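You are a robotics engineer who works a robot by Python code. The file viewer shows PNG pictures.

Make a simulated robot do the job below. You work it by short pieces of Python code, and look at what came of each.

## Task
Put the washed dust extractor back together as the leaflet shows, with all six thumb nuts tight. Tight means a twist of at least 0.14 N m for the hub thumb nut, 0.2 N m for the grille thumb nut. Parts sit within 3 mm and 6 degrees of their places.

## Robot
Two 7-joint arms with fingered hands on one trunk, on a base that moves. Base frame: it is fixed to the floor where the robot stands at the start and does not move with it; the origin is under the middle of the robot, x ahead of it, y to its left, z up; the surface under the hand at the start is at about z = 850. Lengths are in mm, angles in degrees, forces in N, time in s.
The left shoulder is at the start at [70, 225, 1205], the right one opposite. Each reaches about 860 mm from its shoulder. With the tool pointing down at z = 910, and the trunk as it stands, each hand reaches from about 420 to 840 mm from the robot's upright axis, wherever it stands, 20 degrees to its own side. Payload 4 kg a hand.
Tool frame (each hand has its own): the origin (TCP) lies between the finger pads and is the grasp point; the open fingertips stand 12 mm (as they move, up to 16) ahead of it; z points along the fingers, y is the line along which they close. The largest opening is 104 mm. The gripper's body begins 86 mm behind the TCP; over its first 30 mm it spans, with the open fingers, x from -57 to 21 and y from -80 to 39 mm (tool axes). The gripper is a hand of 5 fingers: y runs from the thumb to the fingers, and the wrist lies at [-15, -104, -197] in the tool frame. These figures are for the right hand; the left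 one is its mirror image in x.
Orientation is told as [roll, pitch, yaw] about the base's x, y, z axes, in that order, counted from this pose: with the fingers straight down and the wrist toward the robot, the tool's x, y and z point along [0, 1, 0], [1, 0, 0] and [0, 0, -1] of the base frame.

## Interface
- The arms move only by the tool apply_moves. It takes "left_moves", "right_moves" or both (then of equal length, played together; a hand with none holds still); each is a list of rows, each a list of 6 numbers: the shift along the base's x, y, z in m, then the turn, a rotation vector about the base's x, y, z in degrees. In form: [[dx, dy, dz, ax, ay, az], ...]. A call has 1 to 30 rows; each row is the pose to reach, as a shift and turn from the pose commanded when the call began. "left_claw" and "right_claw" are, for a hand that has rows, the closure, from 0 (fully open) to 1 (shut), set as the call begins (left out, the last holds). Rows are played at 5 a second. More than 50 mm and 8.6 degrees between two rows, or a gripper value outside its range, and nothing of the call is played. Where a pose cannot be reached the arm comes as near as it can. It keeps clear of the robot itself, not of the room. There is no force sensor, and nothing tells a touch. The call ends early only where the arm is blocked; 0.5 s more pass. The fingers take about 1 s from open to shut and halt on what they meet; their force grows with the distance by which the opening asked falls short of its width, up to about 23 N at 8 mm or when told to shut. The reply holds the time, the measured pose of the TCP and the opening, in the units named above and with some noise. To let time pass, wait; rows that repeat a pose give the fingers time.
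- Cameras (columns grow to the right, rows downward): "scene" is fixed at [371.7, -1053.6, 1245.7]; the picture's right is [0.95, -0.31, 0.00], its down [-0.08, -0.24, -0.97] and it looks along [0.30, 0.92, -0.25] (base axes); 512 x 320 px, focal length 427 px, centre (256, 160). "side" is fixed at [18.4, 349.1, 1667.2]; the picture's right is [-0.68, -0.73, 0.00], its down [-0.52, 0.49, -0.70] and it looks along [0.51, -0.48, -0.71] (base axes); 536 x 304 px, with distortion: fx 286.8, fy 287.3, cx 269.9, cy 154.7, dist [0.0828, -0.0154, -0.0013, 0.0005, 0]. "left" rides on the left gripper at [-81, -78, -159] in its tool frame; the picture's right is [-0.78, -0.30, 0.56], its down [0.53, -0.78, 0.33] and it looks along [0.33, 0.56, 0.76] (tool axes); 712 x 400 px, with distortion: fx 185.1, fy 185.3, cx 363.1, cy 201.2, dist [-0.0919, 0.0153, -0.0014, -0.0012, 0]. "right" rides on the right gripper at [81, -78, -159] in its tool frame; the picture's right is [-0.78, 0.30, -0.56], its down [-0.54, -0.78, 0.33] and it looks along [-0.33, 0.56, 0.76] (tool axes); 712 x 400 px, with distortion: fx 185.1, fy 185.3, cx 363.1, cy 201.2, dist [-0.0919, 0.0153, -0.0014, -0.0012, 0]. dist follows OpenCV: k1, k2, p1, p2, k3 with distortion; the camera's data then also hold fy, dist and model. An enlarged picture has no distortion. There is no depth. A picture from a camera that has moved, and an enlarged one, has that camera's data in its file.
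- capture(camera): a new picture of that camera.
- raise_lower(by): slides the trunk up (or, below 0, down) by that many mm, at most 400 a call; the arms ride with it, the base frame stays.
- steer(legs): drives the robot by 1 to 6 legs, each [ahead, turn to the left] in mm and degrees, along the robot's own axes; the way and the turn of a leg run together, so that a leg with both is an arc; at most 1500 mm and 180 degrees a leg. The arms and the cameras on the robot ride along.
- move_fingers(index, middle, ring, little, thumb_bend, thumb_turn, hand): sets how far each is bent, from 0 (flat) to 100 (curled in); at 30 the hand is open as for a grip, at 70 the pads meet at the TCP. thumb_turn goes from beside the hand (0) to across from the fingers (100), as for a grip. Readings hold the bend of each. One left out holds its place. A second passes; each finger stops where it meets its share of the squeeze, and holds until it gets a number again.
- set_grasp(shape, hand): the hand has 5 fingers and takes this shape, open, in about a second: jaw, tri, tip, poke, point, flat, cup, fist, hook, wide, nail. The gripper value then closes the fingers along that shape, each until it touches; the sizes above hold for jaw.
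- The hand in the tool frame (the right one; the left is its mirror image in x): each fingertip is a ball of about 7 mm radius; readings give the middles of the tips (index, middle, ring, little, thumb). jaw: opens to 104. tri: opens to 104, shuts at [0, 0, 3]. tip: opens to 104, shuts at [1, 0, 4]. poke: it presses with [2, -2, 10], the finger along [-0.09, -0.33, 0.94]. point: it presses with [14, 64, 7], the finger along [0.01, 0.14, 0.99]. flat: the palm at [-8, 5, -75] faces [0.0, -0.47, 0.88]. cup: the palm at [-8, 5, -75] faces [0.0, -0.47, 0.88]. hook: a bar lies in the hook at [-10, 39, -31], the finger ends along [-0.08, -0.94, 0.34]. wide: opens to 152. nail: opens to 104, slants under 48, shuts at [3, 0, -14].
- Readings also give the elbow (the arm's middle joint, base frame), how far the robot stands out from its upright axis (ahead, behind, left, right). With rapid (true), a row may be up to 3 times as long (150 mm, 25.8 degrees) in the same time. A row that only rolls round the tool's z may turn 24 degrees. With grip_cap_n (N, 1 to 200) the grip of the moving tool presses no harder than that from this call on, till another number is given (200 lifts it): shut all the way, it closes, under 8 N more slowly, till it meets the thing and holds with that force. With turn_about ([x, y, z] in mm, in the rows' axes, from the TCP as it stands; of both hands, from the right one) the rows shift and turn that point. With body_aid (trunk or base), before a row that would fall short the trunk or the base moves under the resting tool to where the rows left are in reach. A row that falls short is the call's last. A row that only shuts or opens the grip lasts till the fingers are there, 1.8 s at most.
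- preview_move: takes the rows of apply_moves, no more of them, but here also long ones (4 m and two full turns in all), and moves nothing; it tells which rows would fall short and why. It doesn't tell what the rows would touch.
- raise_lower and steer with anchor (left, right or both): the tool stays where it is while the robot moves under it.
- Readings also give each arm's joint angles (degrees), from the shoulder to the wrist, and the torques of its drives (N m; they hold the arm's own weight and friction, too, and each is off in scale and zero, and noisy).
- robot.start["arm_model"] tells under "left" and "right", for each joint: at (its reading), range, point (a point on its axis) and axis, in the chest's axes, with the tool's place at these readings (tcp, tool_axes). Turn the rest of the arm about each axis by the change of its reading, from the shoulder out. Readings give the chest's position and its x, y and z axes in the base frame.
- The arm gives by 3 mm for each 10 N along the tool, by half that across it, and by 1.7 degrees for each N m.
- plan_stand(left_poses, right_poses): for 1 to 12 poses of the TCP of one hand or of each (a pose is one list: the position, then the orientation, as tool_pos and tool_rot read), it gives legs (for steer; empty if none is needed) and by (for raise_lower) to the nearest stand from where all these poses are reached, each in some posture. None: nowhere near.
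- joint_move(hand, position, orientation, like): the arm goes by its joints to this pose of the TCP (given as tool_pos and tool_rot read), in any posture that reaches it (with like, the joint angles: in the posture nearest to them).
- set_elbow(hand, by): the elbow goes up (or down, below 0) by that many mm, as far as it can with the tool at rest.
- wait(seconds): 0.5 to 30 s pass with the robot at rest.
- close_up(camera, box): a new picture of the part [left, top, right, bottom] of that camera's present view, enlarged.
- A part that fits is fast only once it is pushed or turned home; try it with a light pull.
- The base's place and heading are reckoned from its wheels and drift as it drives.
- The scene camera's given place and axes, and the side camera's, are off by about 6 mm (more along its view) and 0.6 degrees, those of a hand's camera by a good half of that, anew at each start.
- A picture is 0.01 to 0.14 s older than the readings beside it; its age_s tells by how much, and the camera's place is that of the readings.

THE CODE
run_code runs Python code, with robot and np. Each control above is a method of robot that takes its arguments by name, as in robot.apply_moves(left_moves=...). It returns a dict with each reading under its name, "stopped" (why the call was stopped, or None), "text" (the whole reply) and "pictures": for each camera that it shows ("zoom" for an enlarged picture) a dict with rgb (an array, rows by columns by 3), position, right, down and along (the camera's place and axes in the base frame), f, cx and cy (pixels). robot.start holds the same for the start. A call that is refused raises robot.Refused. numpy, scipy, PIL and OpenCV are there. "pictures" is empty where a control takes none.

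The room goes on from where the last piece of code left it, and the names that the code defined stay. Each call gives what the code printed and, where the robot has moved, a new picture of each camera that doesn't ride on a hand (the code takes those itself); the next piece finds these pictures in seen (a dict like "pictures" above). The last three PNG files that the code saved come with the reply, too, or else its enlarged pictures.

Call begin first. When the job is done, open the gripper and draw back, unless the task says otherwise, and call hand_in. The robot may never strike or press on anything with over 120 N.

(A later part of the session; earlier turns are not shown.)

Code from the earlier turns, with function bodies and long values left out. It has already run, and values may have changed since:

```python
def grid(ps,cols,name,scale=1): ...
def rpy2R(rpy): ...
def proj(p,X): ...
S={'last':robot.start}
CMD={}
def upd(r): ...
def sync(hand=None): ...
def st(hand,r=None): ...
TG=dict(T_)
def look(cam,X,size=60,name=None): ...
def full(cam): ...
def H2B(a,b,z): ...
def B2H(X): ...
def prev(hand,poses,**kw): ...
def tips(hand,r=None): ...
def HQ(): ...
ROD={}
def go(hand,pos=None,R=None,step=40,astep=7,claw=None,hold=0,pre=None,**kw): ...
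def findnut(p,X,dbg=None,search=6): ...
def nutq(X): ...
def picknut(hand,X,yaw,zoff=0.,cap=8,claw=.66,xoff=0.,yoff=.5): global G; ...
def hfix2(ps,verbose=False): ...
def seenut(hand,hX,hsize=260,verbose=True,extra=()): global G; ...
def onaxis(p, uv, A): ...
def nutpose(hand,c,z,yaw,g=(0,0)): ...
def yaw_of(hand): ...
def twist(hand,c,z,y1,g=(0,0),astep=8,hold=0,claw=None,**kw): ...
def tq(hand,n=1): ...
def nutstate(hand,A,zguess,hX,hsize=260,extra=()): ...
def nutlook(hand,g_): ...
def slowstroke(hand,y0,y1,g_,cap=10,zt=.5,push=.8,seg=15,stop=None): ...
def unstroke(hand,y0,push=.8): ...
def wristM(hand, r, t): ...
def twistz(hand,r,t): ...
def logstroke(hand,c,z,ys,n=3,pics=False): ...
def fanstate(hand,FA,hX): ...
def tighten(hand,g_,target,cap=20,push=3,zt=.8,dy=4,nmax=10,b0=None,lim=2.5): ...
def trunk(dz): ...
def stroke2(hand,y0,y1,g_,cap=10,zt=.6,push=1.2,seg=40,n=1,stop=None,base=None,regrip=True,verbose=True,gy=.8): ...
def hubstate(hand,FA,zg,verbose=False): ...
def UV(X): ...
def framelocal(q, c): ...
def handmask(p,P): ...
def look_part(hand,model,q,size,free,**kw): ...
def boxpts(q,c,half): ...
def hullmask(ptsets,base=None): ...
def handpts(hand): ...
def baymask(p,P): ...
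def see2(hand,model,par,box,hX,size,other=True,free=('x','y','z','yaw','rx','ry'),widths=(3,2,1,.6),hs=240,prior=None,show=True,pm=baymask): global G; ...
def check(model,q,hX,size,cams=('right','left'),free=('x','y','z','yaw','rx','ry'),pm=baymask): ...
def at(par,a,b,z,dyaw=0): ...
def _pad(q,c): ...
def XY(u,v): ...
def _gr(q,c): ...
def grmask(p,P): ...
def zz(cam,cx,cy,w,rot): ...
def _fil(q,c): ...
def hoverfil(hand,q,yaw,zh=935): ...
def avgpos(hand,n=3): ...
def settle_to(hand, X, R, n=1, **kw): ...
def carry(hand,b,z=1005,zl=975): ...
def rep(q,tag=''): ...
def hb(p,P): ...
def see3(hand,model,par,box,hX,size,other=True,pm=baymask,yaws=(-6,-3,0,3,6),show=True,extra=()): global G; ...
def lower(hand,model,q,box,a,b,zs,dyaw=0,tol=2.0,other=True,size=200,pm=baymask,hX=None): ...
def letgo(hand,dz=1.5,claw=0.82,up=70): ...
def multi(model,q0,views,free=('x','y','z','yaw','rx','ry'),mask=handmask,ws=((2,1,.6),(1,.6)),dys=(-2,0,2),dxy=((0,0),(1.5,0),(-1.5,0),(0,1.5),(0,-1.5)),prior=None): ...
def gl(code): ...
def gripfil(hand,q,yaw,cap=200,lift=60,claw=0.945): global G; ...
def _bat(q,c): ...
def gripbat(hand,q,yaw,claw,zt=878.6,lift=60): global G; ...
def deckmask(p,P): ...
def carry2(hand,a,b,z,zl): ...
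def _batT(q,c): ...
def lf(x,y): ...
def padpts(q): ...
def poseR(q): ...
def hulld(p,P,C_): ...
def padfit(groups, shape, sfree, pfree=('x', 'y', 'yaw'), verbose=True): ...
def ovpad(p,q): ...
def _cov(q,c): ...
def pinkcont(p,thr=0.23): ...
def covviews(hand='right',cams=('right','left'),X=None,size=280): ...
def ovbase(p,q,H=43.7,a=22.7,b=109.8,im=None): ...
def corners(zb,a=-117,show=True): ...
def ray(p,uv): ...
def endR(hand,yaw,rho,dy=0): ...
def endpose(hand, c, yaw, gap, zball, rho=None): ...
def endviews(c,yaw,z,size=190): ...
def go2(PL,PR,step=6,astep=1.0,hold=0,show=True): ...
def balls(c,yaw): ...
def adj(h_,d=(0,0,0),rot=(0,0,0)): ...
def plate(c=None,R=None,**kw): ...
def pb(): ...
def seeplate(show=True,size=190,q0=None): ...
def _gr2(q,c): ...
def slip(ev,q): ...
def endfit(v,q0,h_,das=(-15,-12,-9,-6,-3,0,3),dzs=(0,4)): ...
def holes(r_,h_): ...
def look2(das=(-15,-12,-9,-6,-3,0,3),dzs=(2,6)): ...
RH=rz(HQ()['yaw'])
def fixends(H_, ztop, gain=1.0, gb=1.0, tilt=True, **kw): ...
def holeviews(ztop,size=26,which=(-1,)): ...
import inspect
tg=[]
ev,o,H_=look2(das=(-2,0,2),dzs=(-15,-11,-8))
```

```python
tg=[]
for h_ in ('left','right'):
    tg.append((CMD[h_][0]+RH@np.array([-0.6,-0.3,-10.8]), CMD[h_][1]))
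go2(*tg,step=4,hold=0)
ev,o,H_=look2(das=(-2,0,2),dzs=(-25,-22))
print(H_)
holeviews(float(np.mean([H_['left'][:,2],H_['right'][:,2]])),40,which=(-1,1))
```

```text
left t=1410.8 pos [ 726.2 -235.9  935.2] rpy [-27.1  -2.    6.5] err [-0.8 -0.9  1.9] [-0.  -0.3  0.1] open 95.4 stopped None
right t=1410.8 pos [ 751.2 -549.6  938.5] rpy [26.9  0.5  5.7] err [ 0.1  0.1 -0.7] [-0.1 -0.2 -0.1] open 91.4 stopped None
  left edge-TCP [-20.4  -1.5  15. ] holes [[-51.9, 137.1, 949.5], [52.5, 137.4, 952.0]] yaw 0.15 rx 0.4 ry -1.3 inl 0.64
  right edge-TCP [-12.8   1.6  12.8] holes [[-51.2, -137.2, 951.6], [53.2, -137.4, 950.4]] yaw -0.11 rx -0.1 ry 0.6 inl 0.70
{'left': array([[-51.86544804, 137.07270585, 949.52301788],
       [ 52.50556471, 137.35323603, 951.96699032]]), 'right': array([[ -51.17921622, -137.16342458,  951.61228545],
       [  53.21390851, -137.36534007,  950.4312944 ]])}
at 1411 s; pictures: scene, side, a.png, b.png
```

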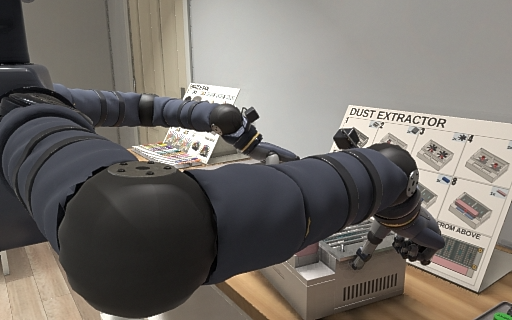

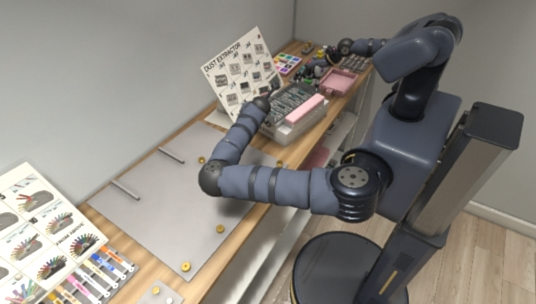

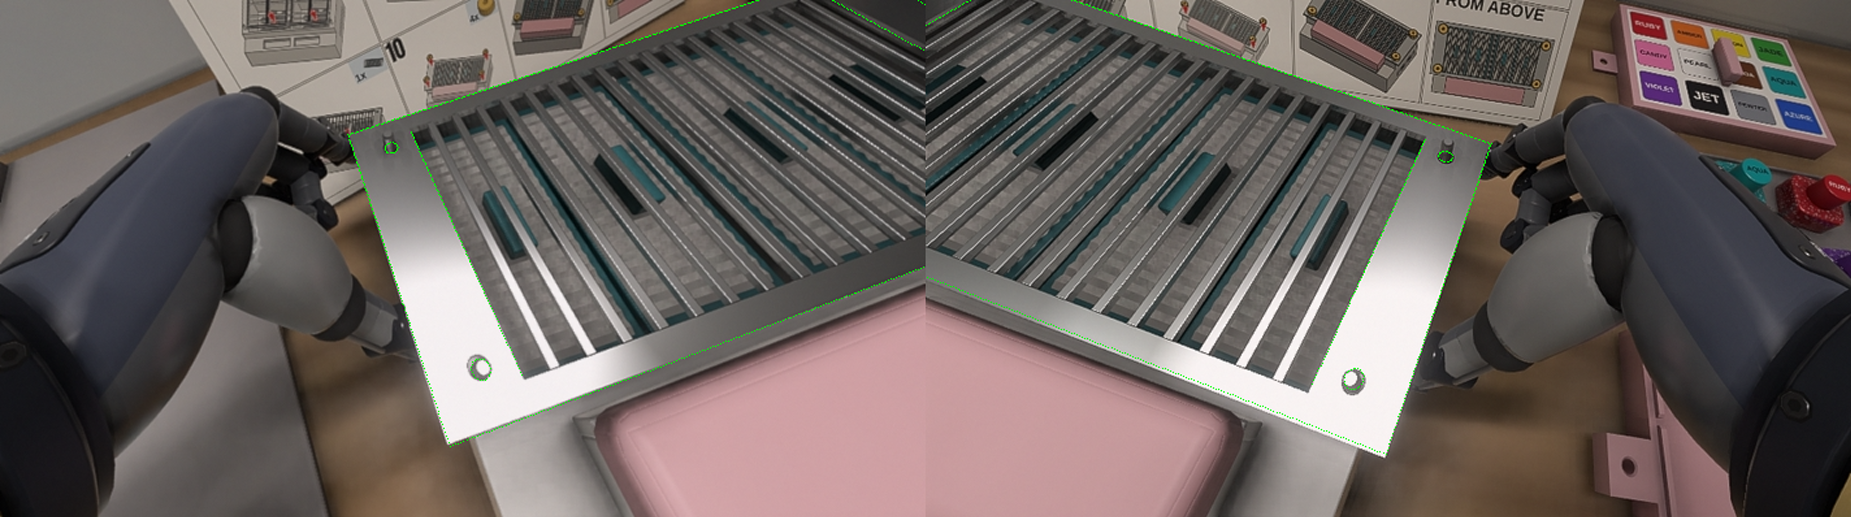

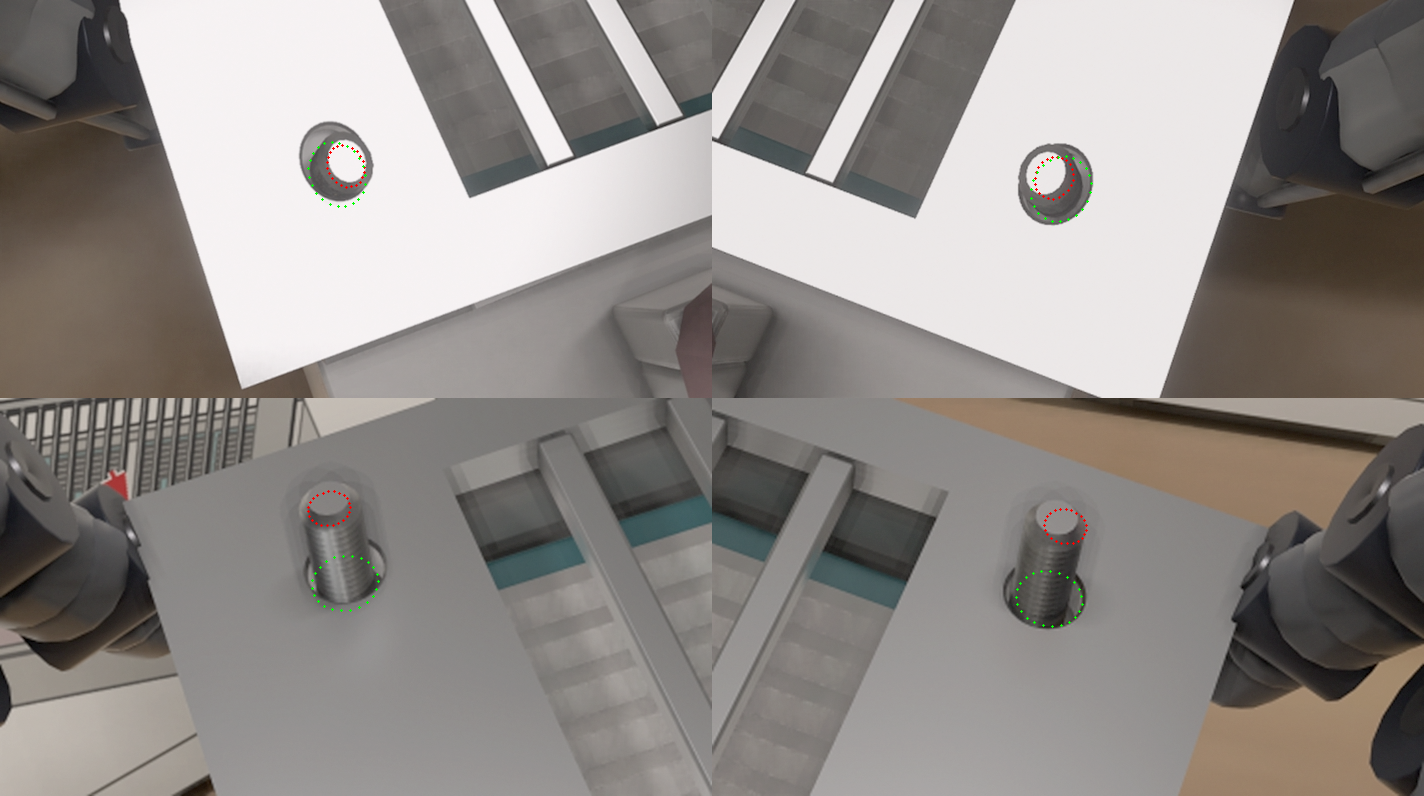

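```python
def both_by(dL,dR,step=5):
    go2((CMD['left'][0]+RH@np.array(dL),CMD['left'][1]),(CMD['right'][0]+RH@np.array(dR),CMD['right'][1]),step=step,hold=0)
both_by([0,9,-1],[0,-9,-1],step=3)
both_by([0,16,10],[0,-16,10],step=6)
both_by([-10,5,55],[-10,-5,55],step=15)
ps=[look('left',H2B(0,100,950),220),look('right',H2B(0,-100,950),220),look('side',H2B(0,0,950),420),look('scene',H2B(0,0,950),300)]
grid(ps,2,'a.png')
```

```text
left t=1412.2 pos [ 724.1 -227.4  932.1] rpy [-27.2  -1.8   6.3] err [-2.  -1.3 -0.2] [-0.2 -0.1 -0.2] open 95.1 stopped None
right t=1412.2 pos [ 751.8 -558.7  938. ] rpy [26.9  0.6  5.7] err [-0.1 -0.1 -0.2] [-0.1 -0.1 -0.1] open 95.4 stopped None
left t=1413.6 pos [ 722.6 -211.2  942.7] rpy [-27.2  -1.8   6.3] err [-1.9 -1.1  0.4] [-0.2 -0.1 -0.2] open 95.1 stopped None
right t=1413.6 pos [ 753.3 -575.1  948.2] rpy [26.9  0.6  5.7] err [-0.2 -0.6 -0. ] [-0.1 -0.1 -0.1] open 95.3 stopped None
left t=1415.3 pos [ 712.3 -206.8  996.7] rpy [-27.2  -1.8   6.3] err [-1.7 -0.6 -0.6] [-0.2 -0.1 -0.2] open 95.1 stopped None
right t=1415.3 pos [ 743.4 -581.2 1002.4] rpy [26.9  0.6  5.7] err [-0.7 -0.7 -0.8] [-0.1 -0.1 -0.1] open 95.3 stopped None
at 1415 s; pictures: scene, side, a.png
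```

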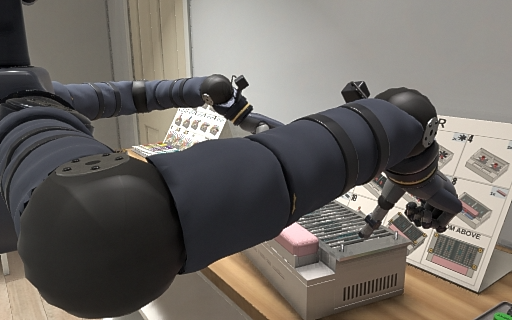

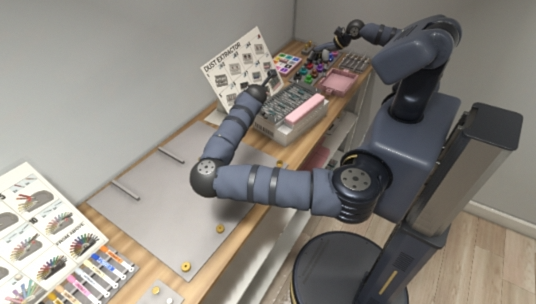

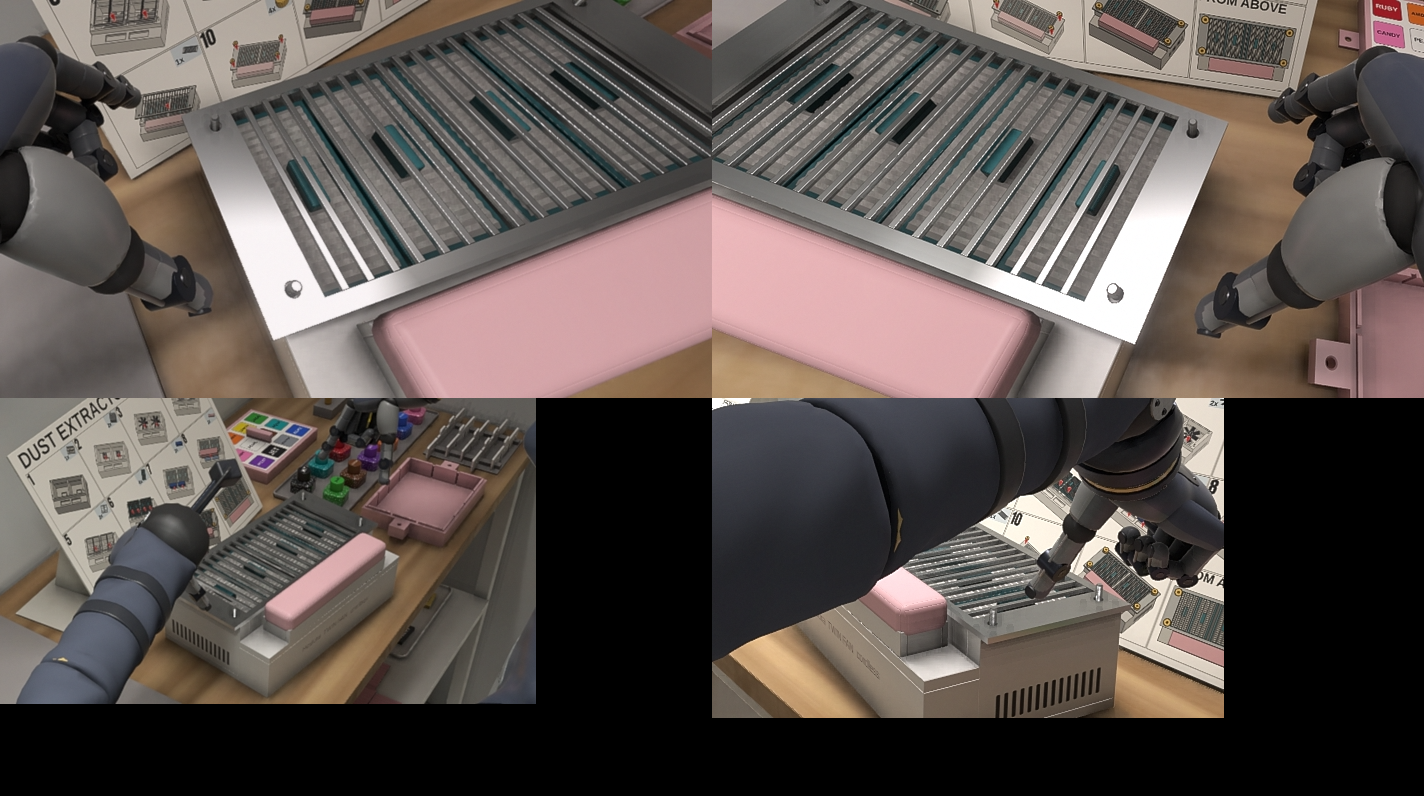

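```python
r=robot.raise_lower(by=98); upd(r); sync()
st('left'); st('right')
print({k:v for k,v in r.items() if 'chest' in k})
p1=look('scene',H2B(0,-147,947),150)
p2=look('right',H2B(0,0,950),330)
p3=look('left',H2B(0,0,950),330)
p4=look('side',H2B(0,140,947),170)
grid([p1,p4,p3,p2],2,'a.png')
```

```text
left t=1417.1 pos [ 713.8 -206.7 1094.2] rpy [-27.2  -1.8   6.3] err [0. 0. 0.] [0. 0. 0.] open 95.1 stopped None
right t=1417.1 pos [ 743.  -581.3 1100.1] rpy [26.9  0.7  5.7] err [0. 0. 0.] [0. 0. 0.] open 95.3 stopped None
{'chest position': [165.1, -287.4, 1233.8], 'chest axes': [[0.9751, 0.2218, -0.0005], [-0.2218, 0.9751, 0.0003], [0.0006, -0.0002, 1.0]]}
at 1417 s; pictures: scene, side, a.png
```

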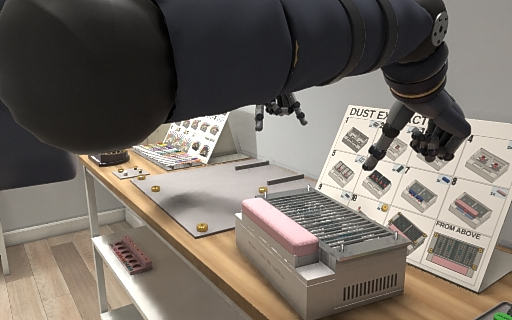

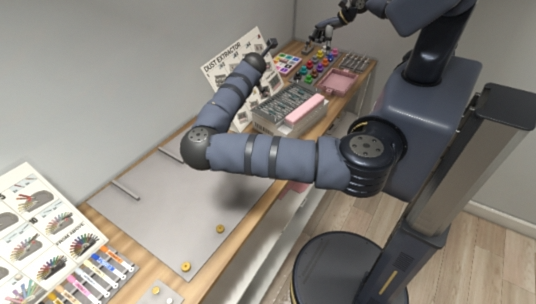

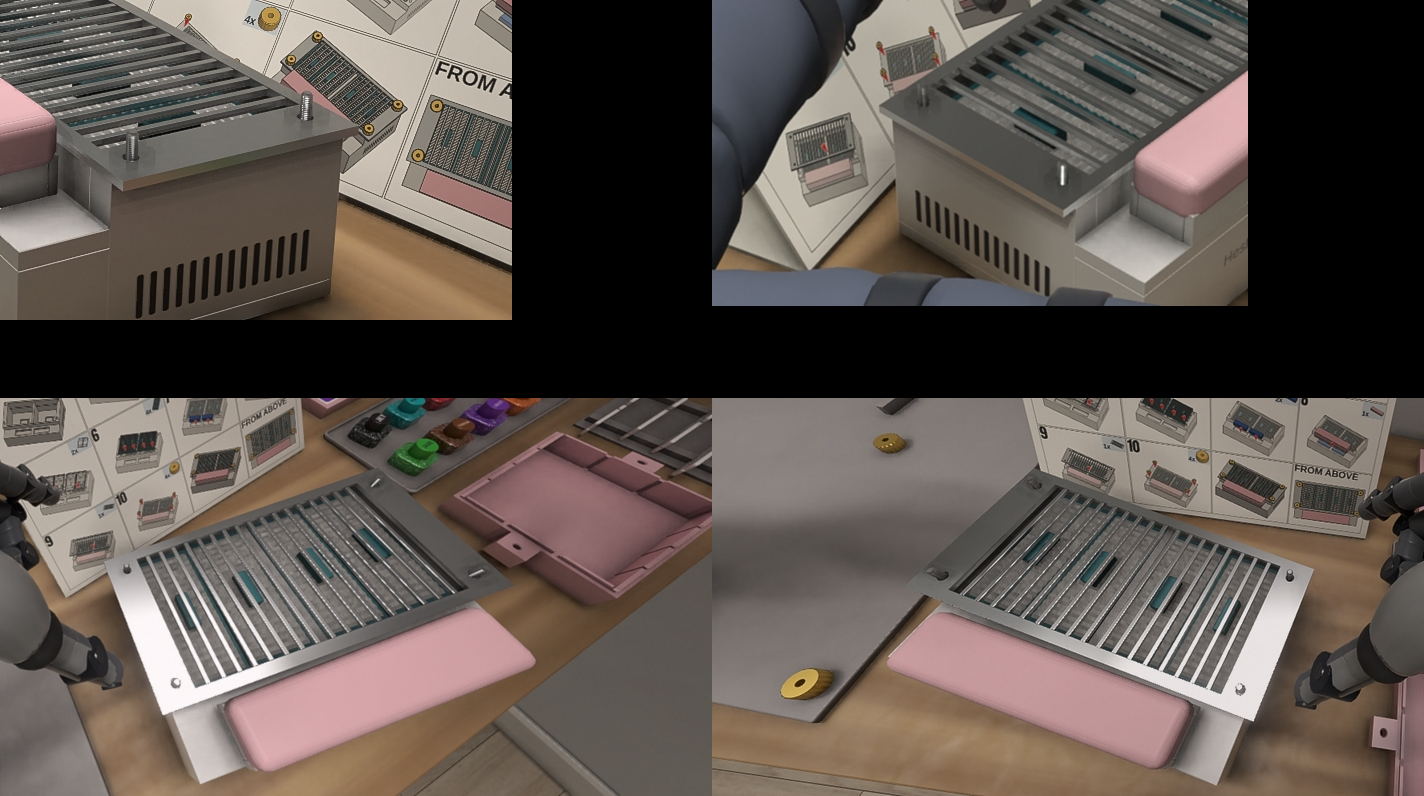

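```python
f=full('scene')
p1=robot.close_up(camera='scene',box=[375,190,490,262])['pictures']['zoom']
p2=look('scene',TG['gC'] if len(TG['gC'])==3 else np.r_[TG['gC'],866],50)
p3=look('scene',H2B(-60,-147,947),50)
p4=look('scene',H2B(60,-147,947),50)
print(TG)
fr=full('right')
print(proj(fr,H2B(0,0,950)))
p5=look('right',np.r_[XY(735,-290),895],130)
p6=look('right',np.r_[XY(735,-480),895],130)
grid([p1,p2,p3,p4,p5,p6],2,'a.png')
```

```text
{'gA': array([431.22015346, 287.48889359, 872.07333802]), 'gB': array([463.54521378, 150.3916036 , 872.03308361]), 'gC': array([ 534.93013843, -173.92989602,  872.08504326]), 'gD': array([750.3488691 ,  31.38737667, 872.02425107]), 'r1': array([474.75539548, 102.75094133, 869.05979702]), 'r2': array([485.76537588,  56.08820662, 869.06266731])}
[253.56760436 232.82015604]
at 1417 s; pictures: a.png
```

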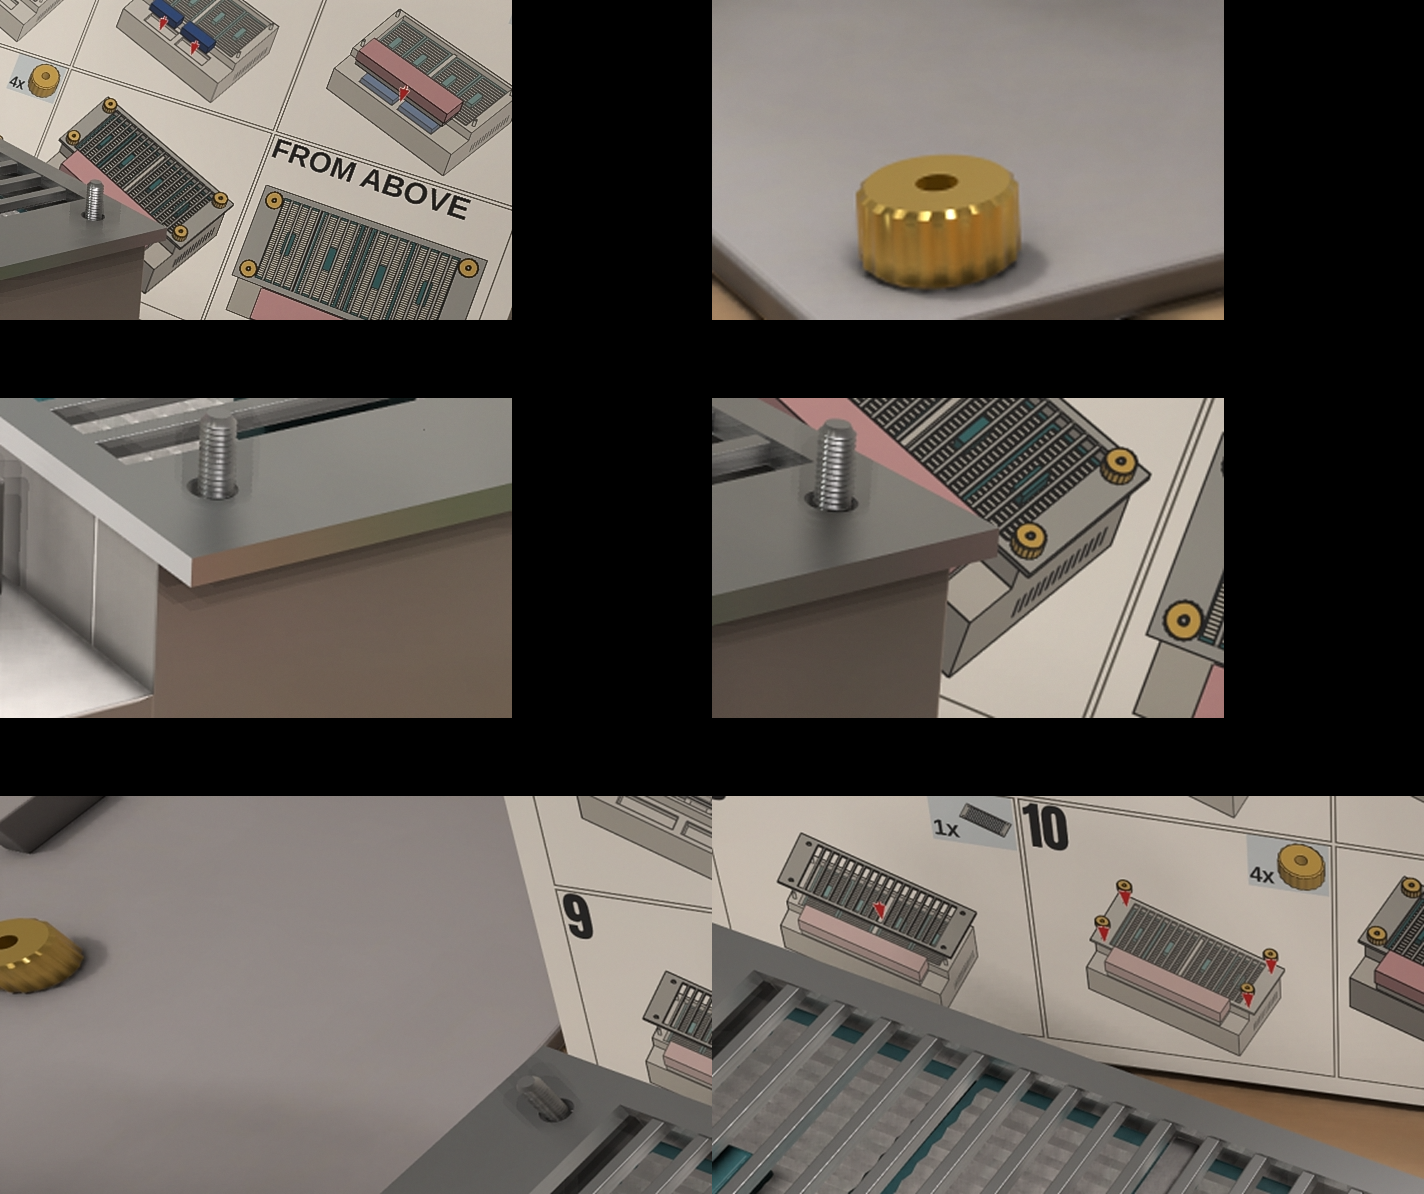

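```python
import dis
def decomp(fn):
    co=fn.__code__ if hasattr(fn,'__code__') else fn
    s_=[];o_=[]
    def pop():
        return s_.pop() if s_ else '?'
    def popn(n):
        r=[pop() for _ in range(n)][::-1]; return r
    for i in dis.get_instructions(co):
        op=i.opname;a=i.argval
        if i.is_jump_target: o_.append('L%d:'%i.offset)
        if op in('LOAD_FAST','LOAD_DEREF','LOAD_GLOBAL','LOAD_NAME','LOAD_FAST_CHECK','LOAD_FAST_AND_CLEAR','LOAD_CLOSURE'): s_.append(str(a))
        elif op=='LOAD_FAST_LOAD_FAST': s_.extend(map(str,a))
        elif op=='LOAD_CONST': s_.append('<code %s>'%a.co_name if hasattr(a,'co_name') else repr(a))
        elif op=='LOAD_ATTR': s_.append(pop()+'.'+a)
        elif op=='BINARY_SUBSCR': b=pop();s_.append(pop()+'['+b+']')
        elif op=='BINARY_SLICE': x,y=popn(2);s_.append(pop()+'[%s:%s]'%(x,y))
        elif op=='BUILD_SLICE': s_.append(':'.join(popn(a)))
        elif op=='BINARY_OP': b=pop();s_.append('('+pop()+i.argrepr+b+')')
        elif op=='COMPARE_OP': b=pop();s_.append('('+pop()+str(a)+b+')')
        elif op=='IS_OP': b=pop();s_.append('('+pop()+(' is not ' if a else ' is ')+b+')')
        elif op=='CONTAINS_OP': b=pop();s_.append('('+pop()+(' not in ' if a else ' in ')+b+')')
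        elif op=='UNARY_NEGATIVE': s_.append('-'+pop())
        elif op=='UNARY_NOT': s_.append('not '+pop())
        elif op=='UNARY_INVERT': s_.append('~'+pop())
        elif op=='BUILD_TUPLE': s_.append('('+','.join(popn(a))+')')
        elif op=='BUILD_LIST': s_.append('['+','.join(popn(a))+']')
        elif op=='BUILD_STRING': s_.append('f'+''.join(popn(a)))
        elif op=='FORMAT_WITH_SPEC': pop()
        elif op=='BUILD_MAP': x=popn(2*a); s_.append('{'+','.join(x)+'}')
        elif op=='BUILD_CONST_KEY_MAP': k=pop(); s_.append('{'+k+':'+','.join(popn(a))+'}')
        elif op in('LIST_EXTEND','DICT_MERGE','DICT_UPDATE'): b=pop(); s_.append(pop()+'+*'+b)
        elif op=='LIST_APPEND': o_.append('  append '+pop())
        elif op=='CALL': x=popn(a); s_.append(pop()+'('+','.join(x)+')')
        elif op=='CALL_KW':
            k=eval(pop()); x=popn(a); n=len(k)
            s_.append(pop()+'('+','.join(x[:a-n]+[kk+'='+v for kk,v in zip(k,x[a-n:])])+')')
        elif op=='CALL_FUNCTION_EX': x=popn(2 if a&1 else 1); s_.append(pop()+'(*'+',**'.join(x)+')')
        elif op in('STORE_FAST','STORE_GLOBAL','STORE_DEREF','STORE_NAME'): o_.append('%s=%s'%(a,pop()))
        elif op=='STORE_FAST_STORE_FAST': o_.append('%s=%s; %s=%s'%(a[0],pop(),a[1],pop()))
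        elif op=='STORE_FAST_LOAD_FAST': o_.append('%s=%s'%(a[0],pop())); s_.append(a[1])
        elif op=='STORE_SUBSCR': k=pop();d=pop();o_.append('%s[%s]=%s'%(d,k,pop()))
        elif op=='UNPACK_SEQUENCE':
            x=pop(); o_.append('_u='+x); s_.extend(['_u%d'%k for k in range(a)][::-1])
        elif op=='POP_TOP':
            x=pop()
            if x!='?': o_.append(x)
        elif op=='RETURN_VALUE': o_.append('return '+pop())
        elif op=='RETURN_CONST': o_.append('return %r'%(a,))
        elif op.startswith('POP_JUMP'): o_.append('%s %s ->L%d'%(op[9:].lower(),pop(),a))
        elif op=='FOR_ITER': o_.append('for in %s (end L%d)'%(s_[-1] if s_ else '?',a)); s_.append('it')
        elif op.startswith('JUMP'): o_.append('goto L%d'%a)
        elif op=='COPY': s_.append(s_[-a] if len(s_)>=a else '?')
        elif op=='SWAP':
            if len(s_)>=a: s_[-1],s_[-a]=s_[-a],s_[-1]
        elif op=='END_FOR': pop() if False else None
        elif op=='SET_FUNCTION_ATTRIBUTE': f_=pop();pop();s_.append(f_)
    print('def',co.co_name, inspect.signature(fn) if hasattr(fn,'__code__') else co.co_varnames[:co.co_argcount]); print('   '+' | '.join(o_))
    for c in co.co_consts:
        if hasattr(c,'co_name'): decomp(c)
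for fn in (go,picknut,findnut,seenut,nutpose,twist,stroke2,tighten,twistz,tq,nutstate,nutlook,onaxis,settle_to,letgo,nutq): decomp(fn)
```

```text
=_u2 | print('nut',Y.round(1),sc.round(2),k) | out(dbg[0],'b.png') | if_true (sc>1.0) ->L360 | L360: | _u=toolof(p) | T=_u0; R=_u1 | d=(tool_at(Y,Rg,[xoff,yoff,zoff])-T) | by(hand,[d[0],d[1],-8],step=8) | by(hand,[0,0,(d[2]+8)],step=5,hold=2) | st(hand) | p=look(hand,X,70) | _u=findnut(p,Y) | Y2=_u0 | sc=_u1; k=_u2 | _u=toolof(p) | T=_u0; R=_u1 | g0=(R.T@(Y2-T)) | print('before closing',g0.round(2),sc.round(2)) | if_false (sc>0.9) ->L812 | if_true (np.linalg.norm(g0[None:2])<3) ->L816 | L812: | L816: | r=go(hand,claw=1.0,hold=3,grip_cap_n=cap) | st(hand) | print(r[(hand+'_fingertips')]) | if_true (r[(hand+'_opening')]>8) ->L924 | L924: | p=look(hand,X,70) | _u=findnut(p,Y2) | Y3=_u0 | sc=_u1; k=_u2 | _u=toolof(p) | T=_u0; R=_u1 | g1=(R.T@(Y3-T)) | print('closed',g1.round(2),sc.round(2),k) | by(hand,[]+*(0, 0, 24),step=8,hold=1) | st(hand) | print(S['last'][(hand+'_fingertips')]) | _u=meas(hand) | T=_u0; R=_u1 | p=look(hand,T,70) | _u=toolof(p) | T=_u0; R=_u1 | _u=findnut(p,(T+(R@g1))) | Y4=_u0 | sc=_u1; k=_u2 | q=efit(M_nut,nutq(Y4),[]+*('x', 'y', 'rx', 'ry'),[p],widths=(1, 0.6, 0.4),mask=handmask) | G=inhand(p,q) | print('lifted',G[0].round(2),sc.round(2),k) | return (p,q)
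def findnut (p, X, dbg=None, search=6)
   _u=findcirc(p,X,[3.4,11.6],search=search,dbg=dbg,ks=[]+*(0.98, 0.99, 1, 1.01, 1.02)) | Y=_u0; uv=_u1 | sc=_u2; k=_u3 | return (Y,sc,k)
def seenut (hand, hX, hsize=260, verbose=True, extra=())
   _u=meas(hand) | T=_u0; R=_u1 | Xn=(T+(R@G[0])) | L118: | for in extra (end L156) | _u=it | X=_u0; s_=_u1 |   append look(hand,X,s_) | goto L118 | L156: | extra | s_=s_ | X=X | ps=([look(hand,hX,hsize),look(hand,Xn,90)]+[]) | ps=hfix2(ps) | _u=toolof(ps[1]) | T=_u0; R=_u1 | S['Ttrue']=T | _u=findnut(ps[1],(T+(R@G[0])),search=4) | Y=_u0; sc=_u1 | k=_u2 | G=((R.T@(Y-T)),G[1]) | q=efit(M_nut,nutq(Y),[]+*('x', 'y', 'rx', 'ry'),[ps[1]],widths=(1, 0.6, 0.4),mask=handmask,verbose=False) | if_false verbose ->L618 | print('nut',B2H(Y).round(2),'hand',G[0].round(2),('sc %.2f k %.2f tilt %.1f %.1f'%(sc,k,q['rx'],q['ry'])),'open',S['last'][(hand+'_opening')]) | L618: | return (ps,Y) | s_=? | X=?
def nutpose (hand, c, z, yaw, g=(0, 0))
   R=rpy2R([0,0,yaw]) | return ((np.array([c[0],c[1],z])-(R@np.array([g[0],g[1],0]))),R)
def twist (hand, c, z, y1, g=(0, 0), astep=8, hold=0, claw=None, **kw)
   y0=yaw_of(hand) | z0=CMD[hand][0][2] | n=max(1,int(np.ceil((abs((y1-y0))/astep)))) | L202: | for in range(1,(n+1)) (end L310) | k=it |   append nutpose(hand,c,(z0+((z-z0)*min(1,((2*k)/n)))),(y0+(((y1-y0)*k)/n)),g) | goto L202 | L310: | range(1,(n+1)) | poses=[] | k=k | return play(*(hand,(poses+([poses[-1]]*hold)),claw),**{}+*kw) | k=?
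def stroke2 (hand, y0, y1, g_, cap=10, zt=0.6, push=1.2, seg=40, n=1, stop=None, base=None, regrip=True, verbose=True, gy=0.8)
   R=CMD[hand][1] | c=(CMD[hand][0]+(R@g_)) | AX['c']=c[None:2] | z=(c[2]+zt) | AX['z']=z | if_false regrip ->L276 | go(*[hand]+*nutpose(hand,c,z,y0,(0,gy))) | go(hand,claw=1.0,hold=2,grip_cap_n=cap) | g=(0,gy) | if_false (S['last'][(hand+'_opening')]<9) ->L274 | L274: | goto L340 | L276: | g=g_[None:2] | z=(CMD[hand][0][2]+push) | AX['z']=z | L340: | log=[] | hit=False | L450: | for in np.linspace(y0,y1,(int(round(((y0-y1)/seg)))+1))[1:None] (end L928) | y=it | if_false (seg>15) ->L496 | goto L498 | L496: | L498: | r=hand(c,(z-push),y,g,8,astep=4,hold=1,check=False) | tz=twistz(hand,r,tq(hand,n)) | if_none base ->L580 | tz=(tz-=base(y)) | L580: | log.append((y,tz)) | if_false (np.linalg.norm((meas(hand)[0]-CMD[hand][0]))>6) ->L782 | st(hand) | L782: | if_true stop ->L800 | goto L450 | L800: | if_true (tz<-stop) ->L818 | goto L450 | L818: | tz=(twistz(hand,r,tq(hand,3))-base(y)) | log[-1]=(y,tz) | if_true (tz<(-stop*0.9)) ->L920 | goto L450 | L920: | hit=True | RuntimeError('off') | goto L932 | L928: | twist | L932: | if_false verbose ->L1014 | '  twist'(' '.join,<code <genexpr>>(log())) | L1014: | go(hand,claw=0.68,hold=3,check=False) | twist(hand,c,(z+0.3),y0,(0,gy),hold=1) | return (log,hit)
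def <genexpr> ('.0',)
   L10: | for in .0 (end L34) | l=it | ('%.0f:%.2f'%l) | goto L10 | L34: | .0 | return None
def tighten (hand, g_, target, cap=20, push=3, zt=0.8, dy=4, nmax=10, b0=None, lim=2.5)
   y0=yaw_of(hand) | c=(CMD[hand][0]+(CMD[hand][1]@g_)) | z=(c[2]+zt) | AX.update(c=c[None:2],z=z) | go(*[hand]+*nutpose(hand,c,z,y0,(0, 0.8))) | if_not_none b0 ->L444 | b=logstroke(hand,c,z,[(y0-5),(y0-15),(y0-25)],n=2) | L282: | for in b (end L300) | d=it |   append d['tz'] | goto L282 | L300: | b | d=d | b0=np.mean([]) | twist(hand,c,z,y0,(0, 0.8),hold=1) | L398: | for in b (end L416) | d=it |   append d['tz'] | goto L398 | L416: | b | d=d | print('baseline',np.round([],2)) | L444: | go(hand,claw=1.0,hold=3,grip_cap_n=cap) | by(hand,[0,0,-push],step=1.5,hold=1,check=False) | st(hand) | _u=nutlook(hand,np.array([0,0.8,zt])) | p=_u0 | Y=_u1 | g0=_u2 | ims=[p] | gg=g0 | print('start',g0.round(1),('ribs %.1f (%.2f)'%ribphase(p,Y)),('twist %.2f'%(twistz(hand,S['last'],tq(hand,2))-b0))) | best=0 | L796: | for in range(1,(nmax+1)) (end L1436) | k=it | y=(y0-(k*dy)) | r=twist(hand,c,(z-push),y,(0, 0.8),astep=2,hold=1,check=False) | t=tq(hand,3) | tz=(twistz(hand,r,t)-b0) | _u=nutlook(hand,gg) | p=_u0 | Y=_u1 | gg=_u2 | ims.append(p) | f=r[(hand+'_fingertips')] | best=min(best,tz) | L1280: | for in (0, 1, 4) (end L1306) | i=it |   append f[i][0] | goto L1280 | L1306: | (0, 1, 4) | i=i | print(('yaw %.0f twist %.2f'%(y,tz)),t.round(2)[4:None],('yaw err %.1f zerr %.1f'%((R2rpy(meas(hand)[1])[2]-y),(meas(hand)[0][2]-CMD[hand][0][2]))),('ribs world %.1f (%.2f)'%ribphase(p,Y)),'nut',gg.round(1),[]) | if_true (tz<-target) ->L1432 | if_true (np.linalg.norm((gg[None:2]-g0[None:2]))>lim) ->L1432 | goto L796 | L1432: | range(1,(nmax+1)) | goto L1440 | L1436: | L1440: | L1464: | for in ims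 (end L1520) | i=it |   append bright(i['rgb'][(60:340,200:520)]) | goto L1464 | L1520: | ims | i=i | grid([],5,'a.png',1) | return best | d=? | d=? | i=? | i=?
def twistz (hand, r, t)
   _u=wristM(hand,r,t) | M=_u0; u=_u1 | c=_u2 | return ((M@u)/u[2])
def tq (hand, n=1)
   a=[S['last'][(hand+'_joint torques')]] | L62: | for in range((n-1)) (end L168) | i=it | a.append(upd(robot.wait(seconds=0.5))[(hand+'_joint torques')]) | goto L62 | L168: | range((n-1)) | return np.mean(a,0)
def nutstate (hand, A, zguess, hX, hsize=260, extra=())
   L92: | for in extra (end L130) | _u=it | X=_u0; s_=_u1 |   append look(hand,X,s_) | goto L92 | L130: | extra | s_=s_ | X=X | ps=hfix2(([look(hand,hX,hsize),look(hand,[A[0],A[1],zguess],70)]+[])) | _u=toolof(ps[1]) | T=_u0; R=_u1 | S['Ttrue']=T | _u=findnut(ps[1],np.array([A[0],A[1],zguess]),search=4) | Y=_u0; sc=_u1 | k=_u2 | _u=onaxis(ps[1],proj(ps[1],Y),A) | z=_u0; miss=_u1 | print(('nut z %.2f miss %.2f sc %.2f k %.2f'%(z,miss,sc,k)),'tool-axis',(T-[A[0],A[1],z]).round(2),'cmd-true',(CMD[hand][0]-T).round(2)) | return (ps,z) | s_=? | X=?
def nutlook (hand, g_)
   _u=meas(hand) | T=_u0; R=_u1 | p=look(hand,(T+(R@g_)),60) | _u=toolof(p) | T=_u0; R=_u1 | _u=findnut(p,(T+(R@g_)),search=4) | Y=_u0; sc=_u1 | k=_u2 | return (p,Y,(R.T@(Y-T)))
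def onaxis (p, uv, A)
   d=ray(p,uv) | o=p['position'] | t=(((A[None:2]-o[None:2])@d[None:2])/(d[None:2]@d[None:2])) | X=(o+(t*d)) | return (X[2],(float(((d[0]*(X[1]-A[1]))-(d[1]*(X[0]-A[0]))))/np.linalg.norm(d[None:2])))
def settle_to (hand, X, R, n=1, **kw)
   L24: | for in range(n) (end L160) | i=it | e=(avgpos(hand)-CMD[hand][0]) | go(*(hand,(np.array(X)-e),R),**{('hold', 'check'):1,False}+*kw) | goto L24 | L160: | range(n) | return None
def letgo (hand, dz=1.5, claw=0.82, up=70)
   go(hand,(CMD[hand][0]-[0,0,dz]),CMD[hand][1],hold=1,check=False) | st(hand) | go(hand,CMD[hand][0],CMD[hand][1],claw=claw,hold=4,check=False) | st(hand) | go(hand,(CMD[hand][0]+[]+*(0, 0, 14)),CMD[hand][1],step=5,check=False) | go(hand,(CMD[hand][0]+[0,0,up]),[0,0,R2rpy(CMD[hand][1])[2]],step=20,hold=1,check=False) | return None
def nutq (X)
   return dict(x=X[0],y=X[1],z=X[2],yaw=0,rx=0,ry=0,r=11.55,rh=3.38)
at 1417 s; pictures: none, as the robot has not moved
```

```python
for fn in (picknut,wristM,logstroke,yaw_of,prev,hfix2): decomp(fn)
```

```text
def picknut (hand, X, yaw, zoff=0.0, cap=8, claw=0.66, xoff=0.0, yoff=0.5)
   Rg=rpy2R([0,0,yaw]) | X=np.array(X,float) | go(hand,(X+[]+*(0, 0, 70)),Rg,claw=claw) | go(hand,(X+[]+*(0, 0, 22)),Rg,step=20,hold=2) | st(hand) | p=look(hand,X,70) | dbg=[] | _u=findnut(p,X,dbg) | Y=_u0; sc=_u1 | k=_u2 | print('nut',Y.round(1),sc.round(2),k) | out(dbg[0],'b.png') | if_true (sc>1.0) ->L360 | L360: | _u=toolof(p) | T=_u0; R=_u1 | d=(tool_at(Y,Rg,[xoff,yoff,zoff])-T) | by(hand,[d[0],d[1],-8],step=8) | by(hand,[0,0,(d[2]+8)],step=5,hold=2) | st(hand) | p=look(hand,X,70) | _u=findnut(p,Y) | Y2=_u0 | sc=_u1; k=_u2 | _u=toolof(p) | T=_u0; R=_u1 | g0=(R.T@(Y2-T)) | print('before closing',g0.round(2),sc.round(2)) | if_false (sc>0.9) ->L812 | if_true (np.linalg.norm(g0[None:2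])<3) ->L816 | L812: | L816: | r=go(hand,claw=1.0,hold=3,grip_cap_n=cap) | st(hand) | print(r[(hand+'_fingertips')]) | if_true (r[(hand+'_opening')]>8) ->L924 | L924: | p=look(hand,X,70) | _u=findnut(p,Y2) | Y3=_u0 | sc=_u1; k=_u2 | _u=toolof(p) | T=_u0; R=_u1 | g1=(R.T@(Y3-T)) | print('closed',g1.round(2),sc.round(2),k) | by(hand,[]+*(0, 0, 24),step=8,hold=1) | st(hand) | print(S['last'][(hand+'_fingertips')]) | _u=meas(hand) | T=_u0; R=_u1 | p=look(hand,T,70) | _u=toolof(p) | T=_u0; R=_u1 | _u=findnut(p,(T+(R@g1))) | Y4=_u0 | sc=_u1; k=_u2 | q=efit(M_nut,nutq(Y4),[]+*('x', 'y', 'rx', 'ry'),[p],widths=(1, 0.6, 0.4),mask=handmask) | G=inhand(p,q) | print('lifted',G[0].round(2),sc.round(2),k) | return (p,q)
def wristM (hand, r, t)
   q=r[(hand+'_joint angles')] | _u=fk(hand,q,True) | T=_u0; R=_u1 | P=_u2; A=_u3 | C=np.array(r['chest axes']).T | M=np.linalg.solve(A[4:None],np.array(t)[4:None]) | w=P[5] | u=((T-w)/np.linalg.norm((T-w))) | return ((C@M),(C@u),np.linalg.cond(A[4:None]))
def logstroke (hand, c, z, ys, n=3, pics=False)
   out_=[] | gg=np.array([]+*(0, 0.6, 0.5)) | L56: | for in ys (end L352) | y=it | r=twist(hand,c,z,y,(0, 0.6),astep=3,hold=1,check=False) | t=tq(hand,n) | e=(R2rpy(meas(hand)[1])[2]-y) | d=dict(y=y,t=t,tz=twistz(hand,r,t),e=e,f=r[(hand+'_fingertips')]) | if_false pics ->L314 | _u=nutlook(hand,gg) | p=_u0; Y=_u1 | gg=_u2 | d.update(p=p,Y=Y,ph=ribphase(p,Y)) | L314: | out_.append(d) | goto L56 | L352: | ys | return out_
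def yaw_of (hand)
   return R2rpy(CMD[hand][1])[2]
def prev (hand, poses, **kw)
   L80: | for in rows_for(hand,poses) (end L144) | row=it | L98: | for in row (end L130) | x=it |   append float(x) | goto L98 | L130: | row | x=x |   append [] | goto L80 | L144: | rows_for(hand,poses) | x=x | row=row | r=robot.preview_move(*(),**{}+*{(hand+'_moves'),[]}+*kw) | print(hand,r['text'][None:500]) | return r | x=? | x=? | row=?
def hfix2 (ps, verbose=False)
   L16: | for in ps (end L38) | p=it | if_not_none p ->L30 | goto L16 | L30: |   append p | goto L16 | L38: | ps | ps=[] | p=p | if_false (ps[0]['cam'] in MOUNT) ->L142 | goto L144 | L142: | L144: | q=M_house(HQ(),[],[ps],True,nuis=(2, 1.2, 0.7, 0.5),widths=4,ds=False,verbose=handmask,mask=None) | print('fix',ps[0]['cam'],q['V'][0].round(1),q['n'],round(q['inl'],2)) | L280: | for in ps (end L324) | p=it |   append shifted(p,q['V'][0]) | goto L280 | L324: | ps | p=p | return [] | efit | p=? | p=?
at 1417 s; pictures: none, as the robot has not moved
```

```python
go('left',[700,-130,1080],[0,0,-25],hold=0); st('left')
go('right',[720,-560,1080],[0,0,30],hold=0); st('right')
upd(robot.set_grasp(shape='tri',hand='left')); upd(robot.set_grasp(shape='tri',hand='right'))
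for h_ in ('left','right'):
    print(h_, S['last'][h_+'_elbow'] if h_+'_elbow' in S['last'] else [k for k in S['last']], S['last'][h_+'_joint angles'] if h_+'_joint angles' in S['last'] else '')
print([ (k,robot.start['arm_model']['right'][k]) for k in robot.start['arm_model']['right']] if isinstance(robot.start['arm_model']['right'],dict) else robot.start['arm_model']['right'])
```

```text
left t=1418.7 pos [ 699.  -128.6 1078.8] rpy [  0.1   0.2 -25. ] err [-1.   1.4 -1.2] [ 0.2  0.1 -0. ] open 95.1 stopped None
right t=1420.2 pos [ 721.  -560.1 1079.9] rpy [ 0.  -0.1 30.5] err [ 1.  -0.1 -0.1] [ 0.1 -0.1  0.5] open 95.3 stopped None
left [423.9, 175.4, 1258.5] [94.7, 33.9, -88.1, 103.2, 73.9, -62.6, 36.2]
right [387.9, -804.1, 1233.1] [69.4, 88.0, -60.8, 114.2, 87.0, -61.4, 9.9]
[('at', [-7.96, 129.57, 24.06, 123.41, 100.36, -53.04, 53.34]), ('range', [[-66.0, 170.0], [-23.0, 147.0], [-147.0, 147.0], [2.0, 144.0], [-164.0, 164.0], [-115.0, 115.0], [-172.0, 172.0]]), ('point', [[69.8, -155.0, 0.1], [69.8, -225.0, 0.1], [78.5, -301.3, 62.5], [117.8, -474.1, 212.0], [203.4, -420.5, 205.4], [360.0, -285.4, 164.7], [393.1, -285.3, 120.8]]), ('axis', [[0.0, -1.0, 0.0], [-0.9904, 0.0, 0.1384], [0.0881, -0.7708, 0.6309], [-0.3064, 0.5817, 0.7535], [0.7426, 0.6413, -0.1931], [0.6409, -0.5968, 0.4828], [0.6018, 0.0002, -0.7986]]), ('slides', [False, False, False, False, False, False, False]), ('tcp', [464.4, -270.3, -32.5]), ('tool_axes', [[-0.0004, 1.0, 0.0], [1.0, 0.0004, 0.0], [0.0, 0.0, -1.0]])]
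at 1422 s; pictures: scene, side
```

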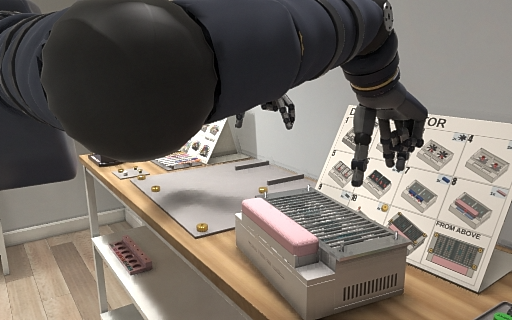

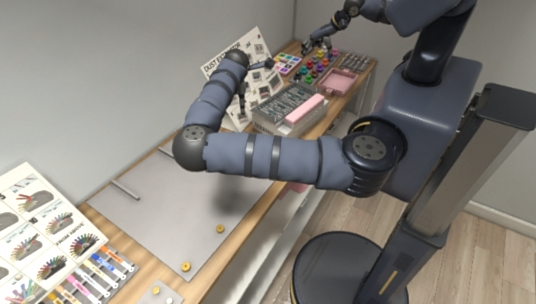

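```python
def sweep(hand,xy,z,ya,yb):
    y0=yaw_of(hand)
    ys=list(np.linspace(ya,yb,int(abs(yb-ya)/10)+1))
    poses=[(np.array([xy[0],xy[1],1040.]),rpy2R([0,0,y0])),(np.array([xy[0],xy[1],z]),rpy2R([0,0,ya]))]+[(np.array([xy[0],xy[1],z]),rpy2R([0,0,y])) for y in ys[1:]]
    print(hand,np.round(xy),ya,yb,end=' : '); prev(hand,poses)
for k in ('nr','fr'):
    sweep('right',(ROD[k]['x'],ROD[k]['y']),964,-40,130)
for k in ('nl','fl'):
    sweep('left',(ROD[k]['x'],ROD[k]['y']),964,-120,50)
    sweep('left',(ROD[k]['x'],ROD[k]['y']),964,50,-120)
for k in ('nl','fl'):
    sweep('right',(ROD[k]['x'],ROD[k]['y']),964,-20,130)
```

```text
right [ 683. -536.] -40 130 : right every row is in reach
right fingertips at the last pose, as now bent (base frame): [[639.0, -495.0, 961.0], [652.0, -484.0, 960.0], [707.0, -524.0, 1020.0], [717.0, -519.0, 1026.0], [721.0, -580.0, 962.0]]
right [ 787. -526.] -40 130 : right every row is in reach
right fingertips at the last pose, as now bent (base frame): [[743.0, -485.0, 961.0], [756.0, -474.0, 960.0], [811.0, -514.0, 1020.0], [821.0, -509.0, 1026.0], [825.0, -570.0, 962.0]]
left [ 656. -262.] -120 50 : left every row is in reach
left fingertips at the last pose, as now bent (base frame): [[700.0, -223.0, 961.0], [686.0, -211.0, 960.0], [631.0, -252.0, 1020.0], [622.0, -246.0, 1027.0], [617.0, -308.0, 964.0]]
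left [ 656. -262.] 50 -120 : left every row is in reach
left fingertips at the last pose, as now bent (base frame): [[618.0, -309.0, 961.0], [633.0, -318.0, 960.0], [680.0, -269.0, 1020.0], [690.0, -273.0, 1027.0], [684.0, -211.0, 964.0]]
left [ 760. -252.] -120 50 : left left hand would fall short: row 2, 3 (row 2: the arm is stretched; short by 6.0 mm and 7.0 degrees; another posture of the arm reaches the last pose; with body_aid the robot looks for a place from which the rows are in reach)
left fingertips at the last pose, as now bent (base frame): [[804.0, -212.0, 961.0], [790.0, -201.0, 960.0], [735.0, -241.0, 1020.0], [726.0, -235.0, 1027.0], [721.0, -297.0, 964.0]]
left [ 760. -252.] 50 -120 : left left hand would fall short: row 19 (row 19: the arm is stretched; short by 2.0 mm and 6.0 degrees; no clear posture reaches the last pose from here; it does with the base 100.0 mm ahead and 0.0 to the left; it does with the tool turned by [8.0, -29.0, 0.0] degrees about the base axes; with body_aid the robot looks for a place from which the rows are in reach)
left fingertips at the last pose, as now bent (base frame): [[722.0, -299.0, 961.0], [737.0, -308.0, 960.0], [784.0, -258.0, 1020.0], [794
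right [ 656. -262.] -20 130 : right every row is in reach
right fingertips at the last pose, as now bent (base frame): [[612.0, -222.0, 961.0], [625.0, -211.0, 960.0], [680.0, -251.0, 1020.0], [689.0, -245.0, 1026.0], [694.0, -307.0, 962.0]]
right [ 760. -252.] -20 130 : right every row is in reach
right fingertips at the last pose, as now bent (base frame): [[716.0, -211.0, 961.0], [729.0, -200.0, 960.0], [784.0, -240.0, 1020.0], [793.0, -235.0, 1026.0], [798.0, -296.0, 962.0]]
at 1425 s; pictures: scene, side
```

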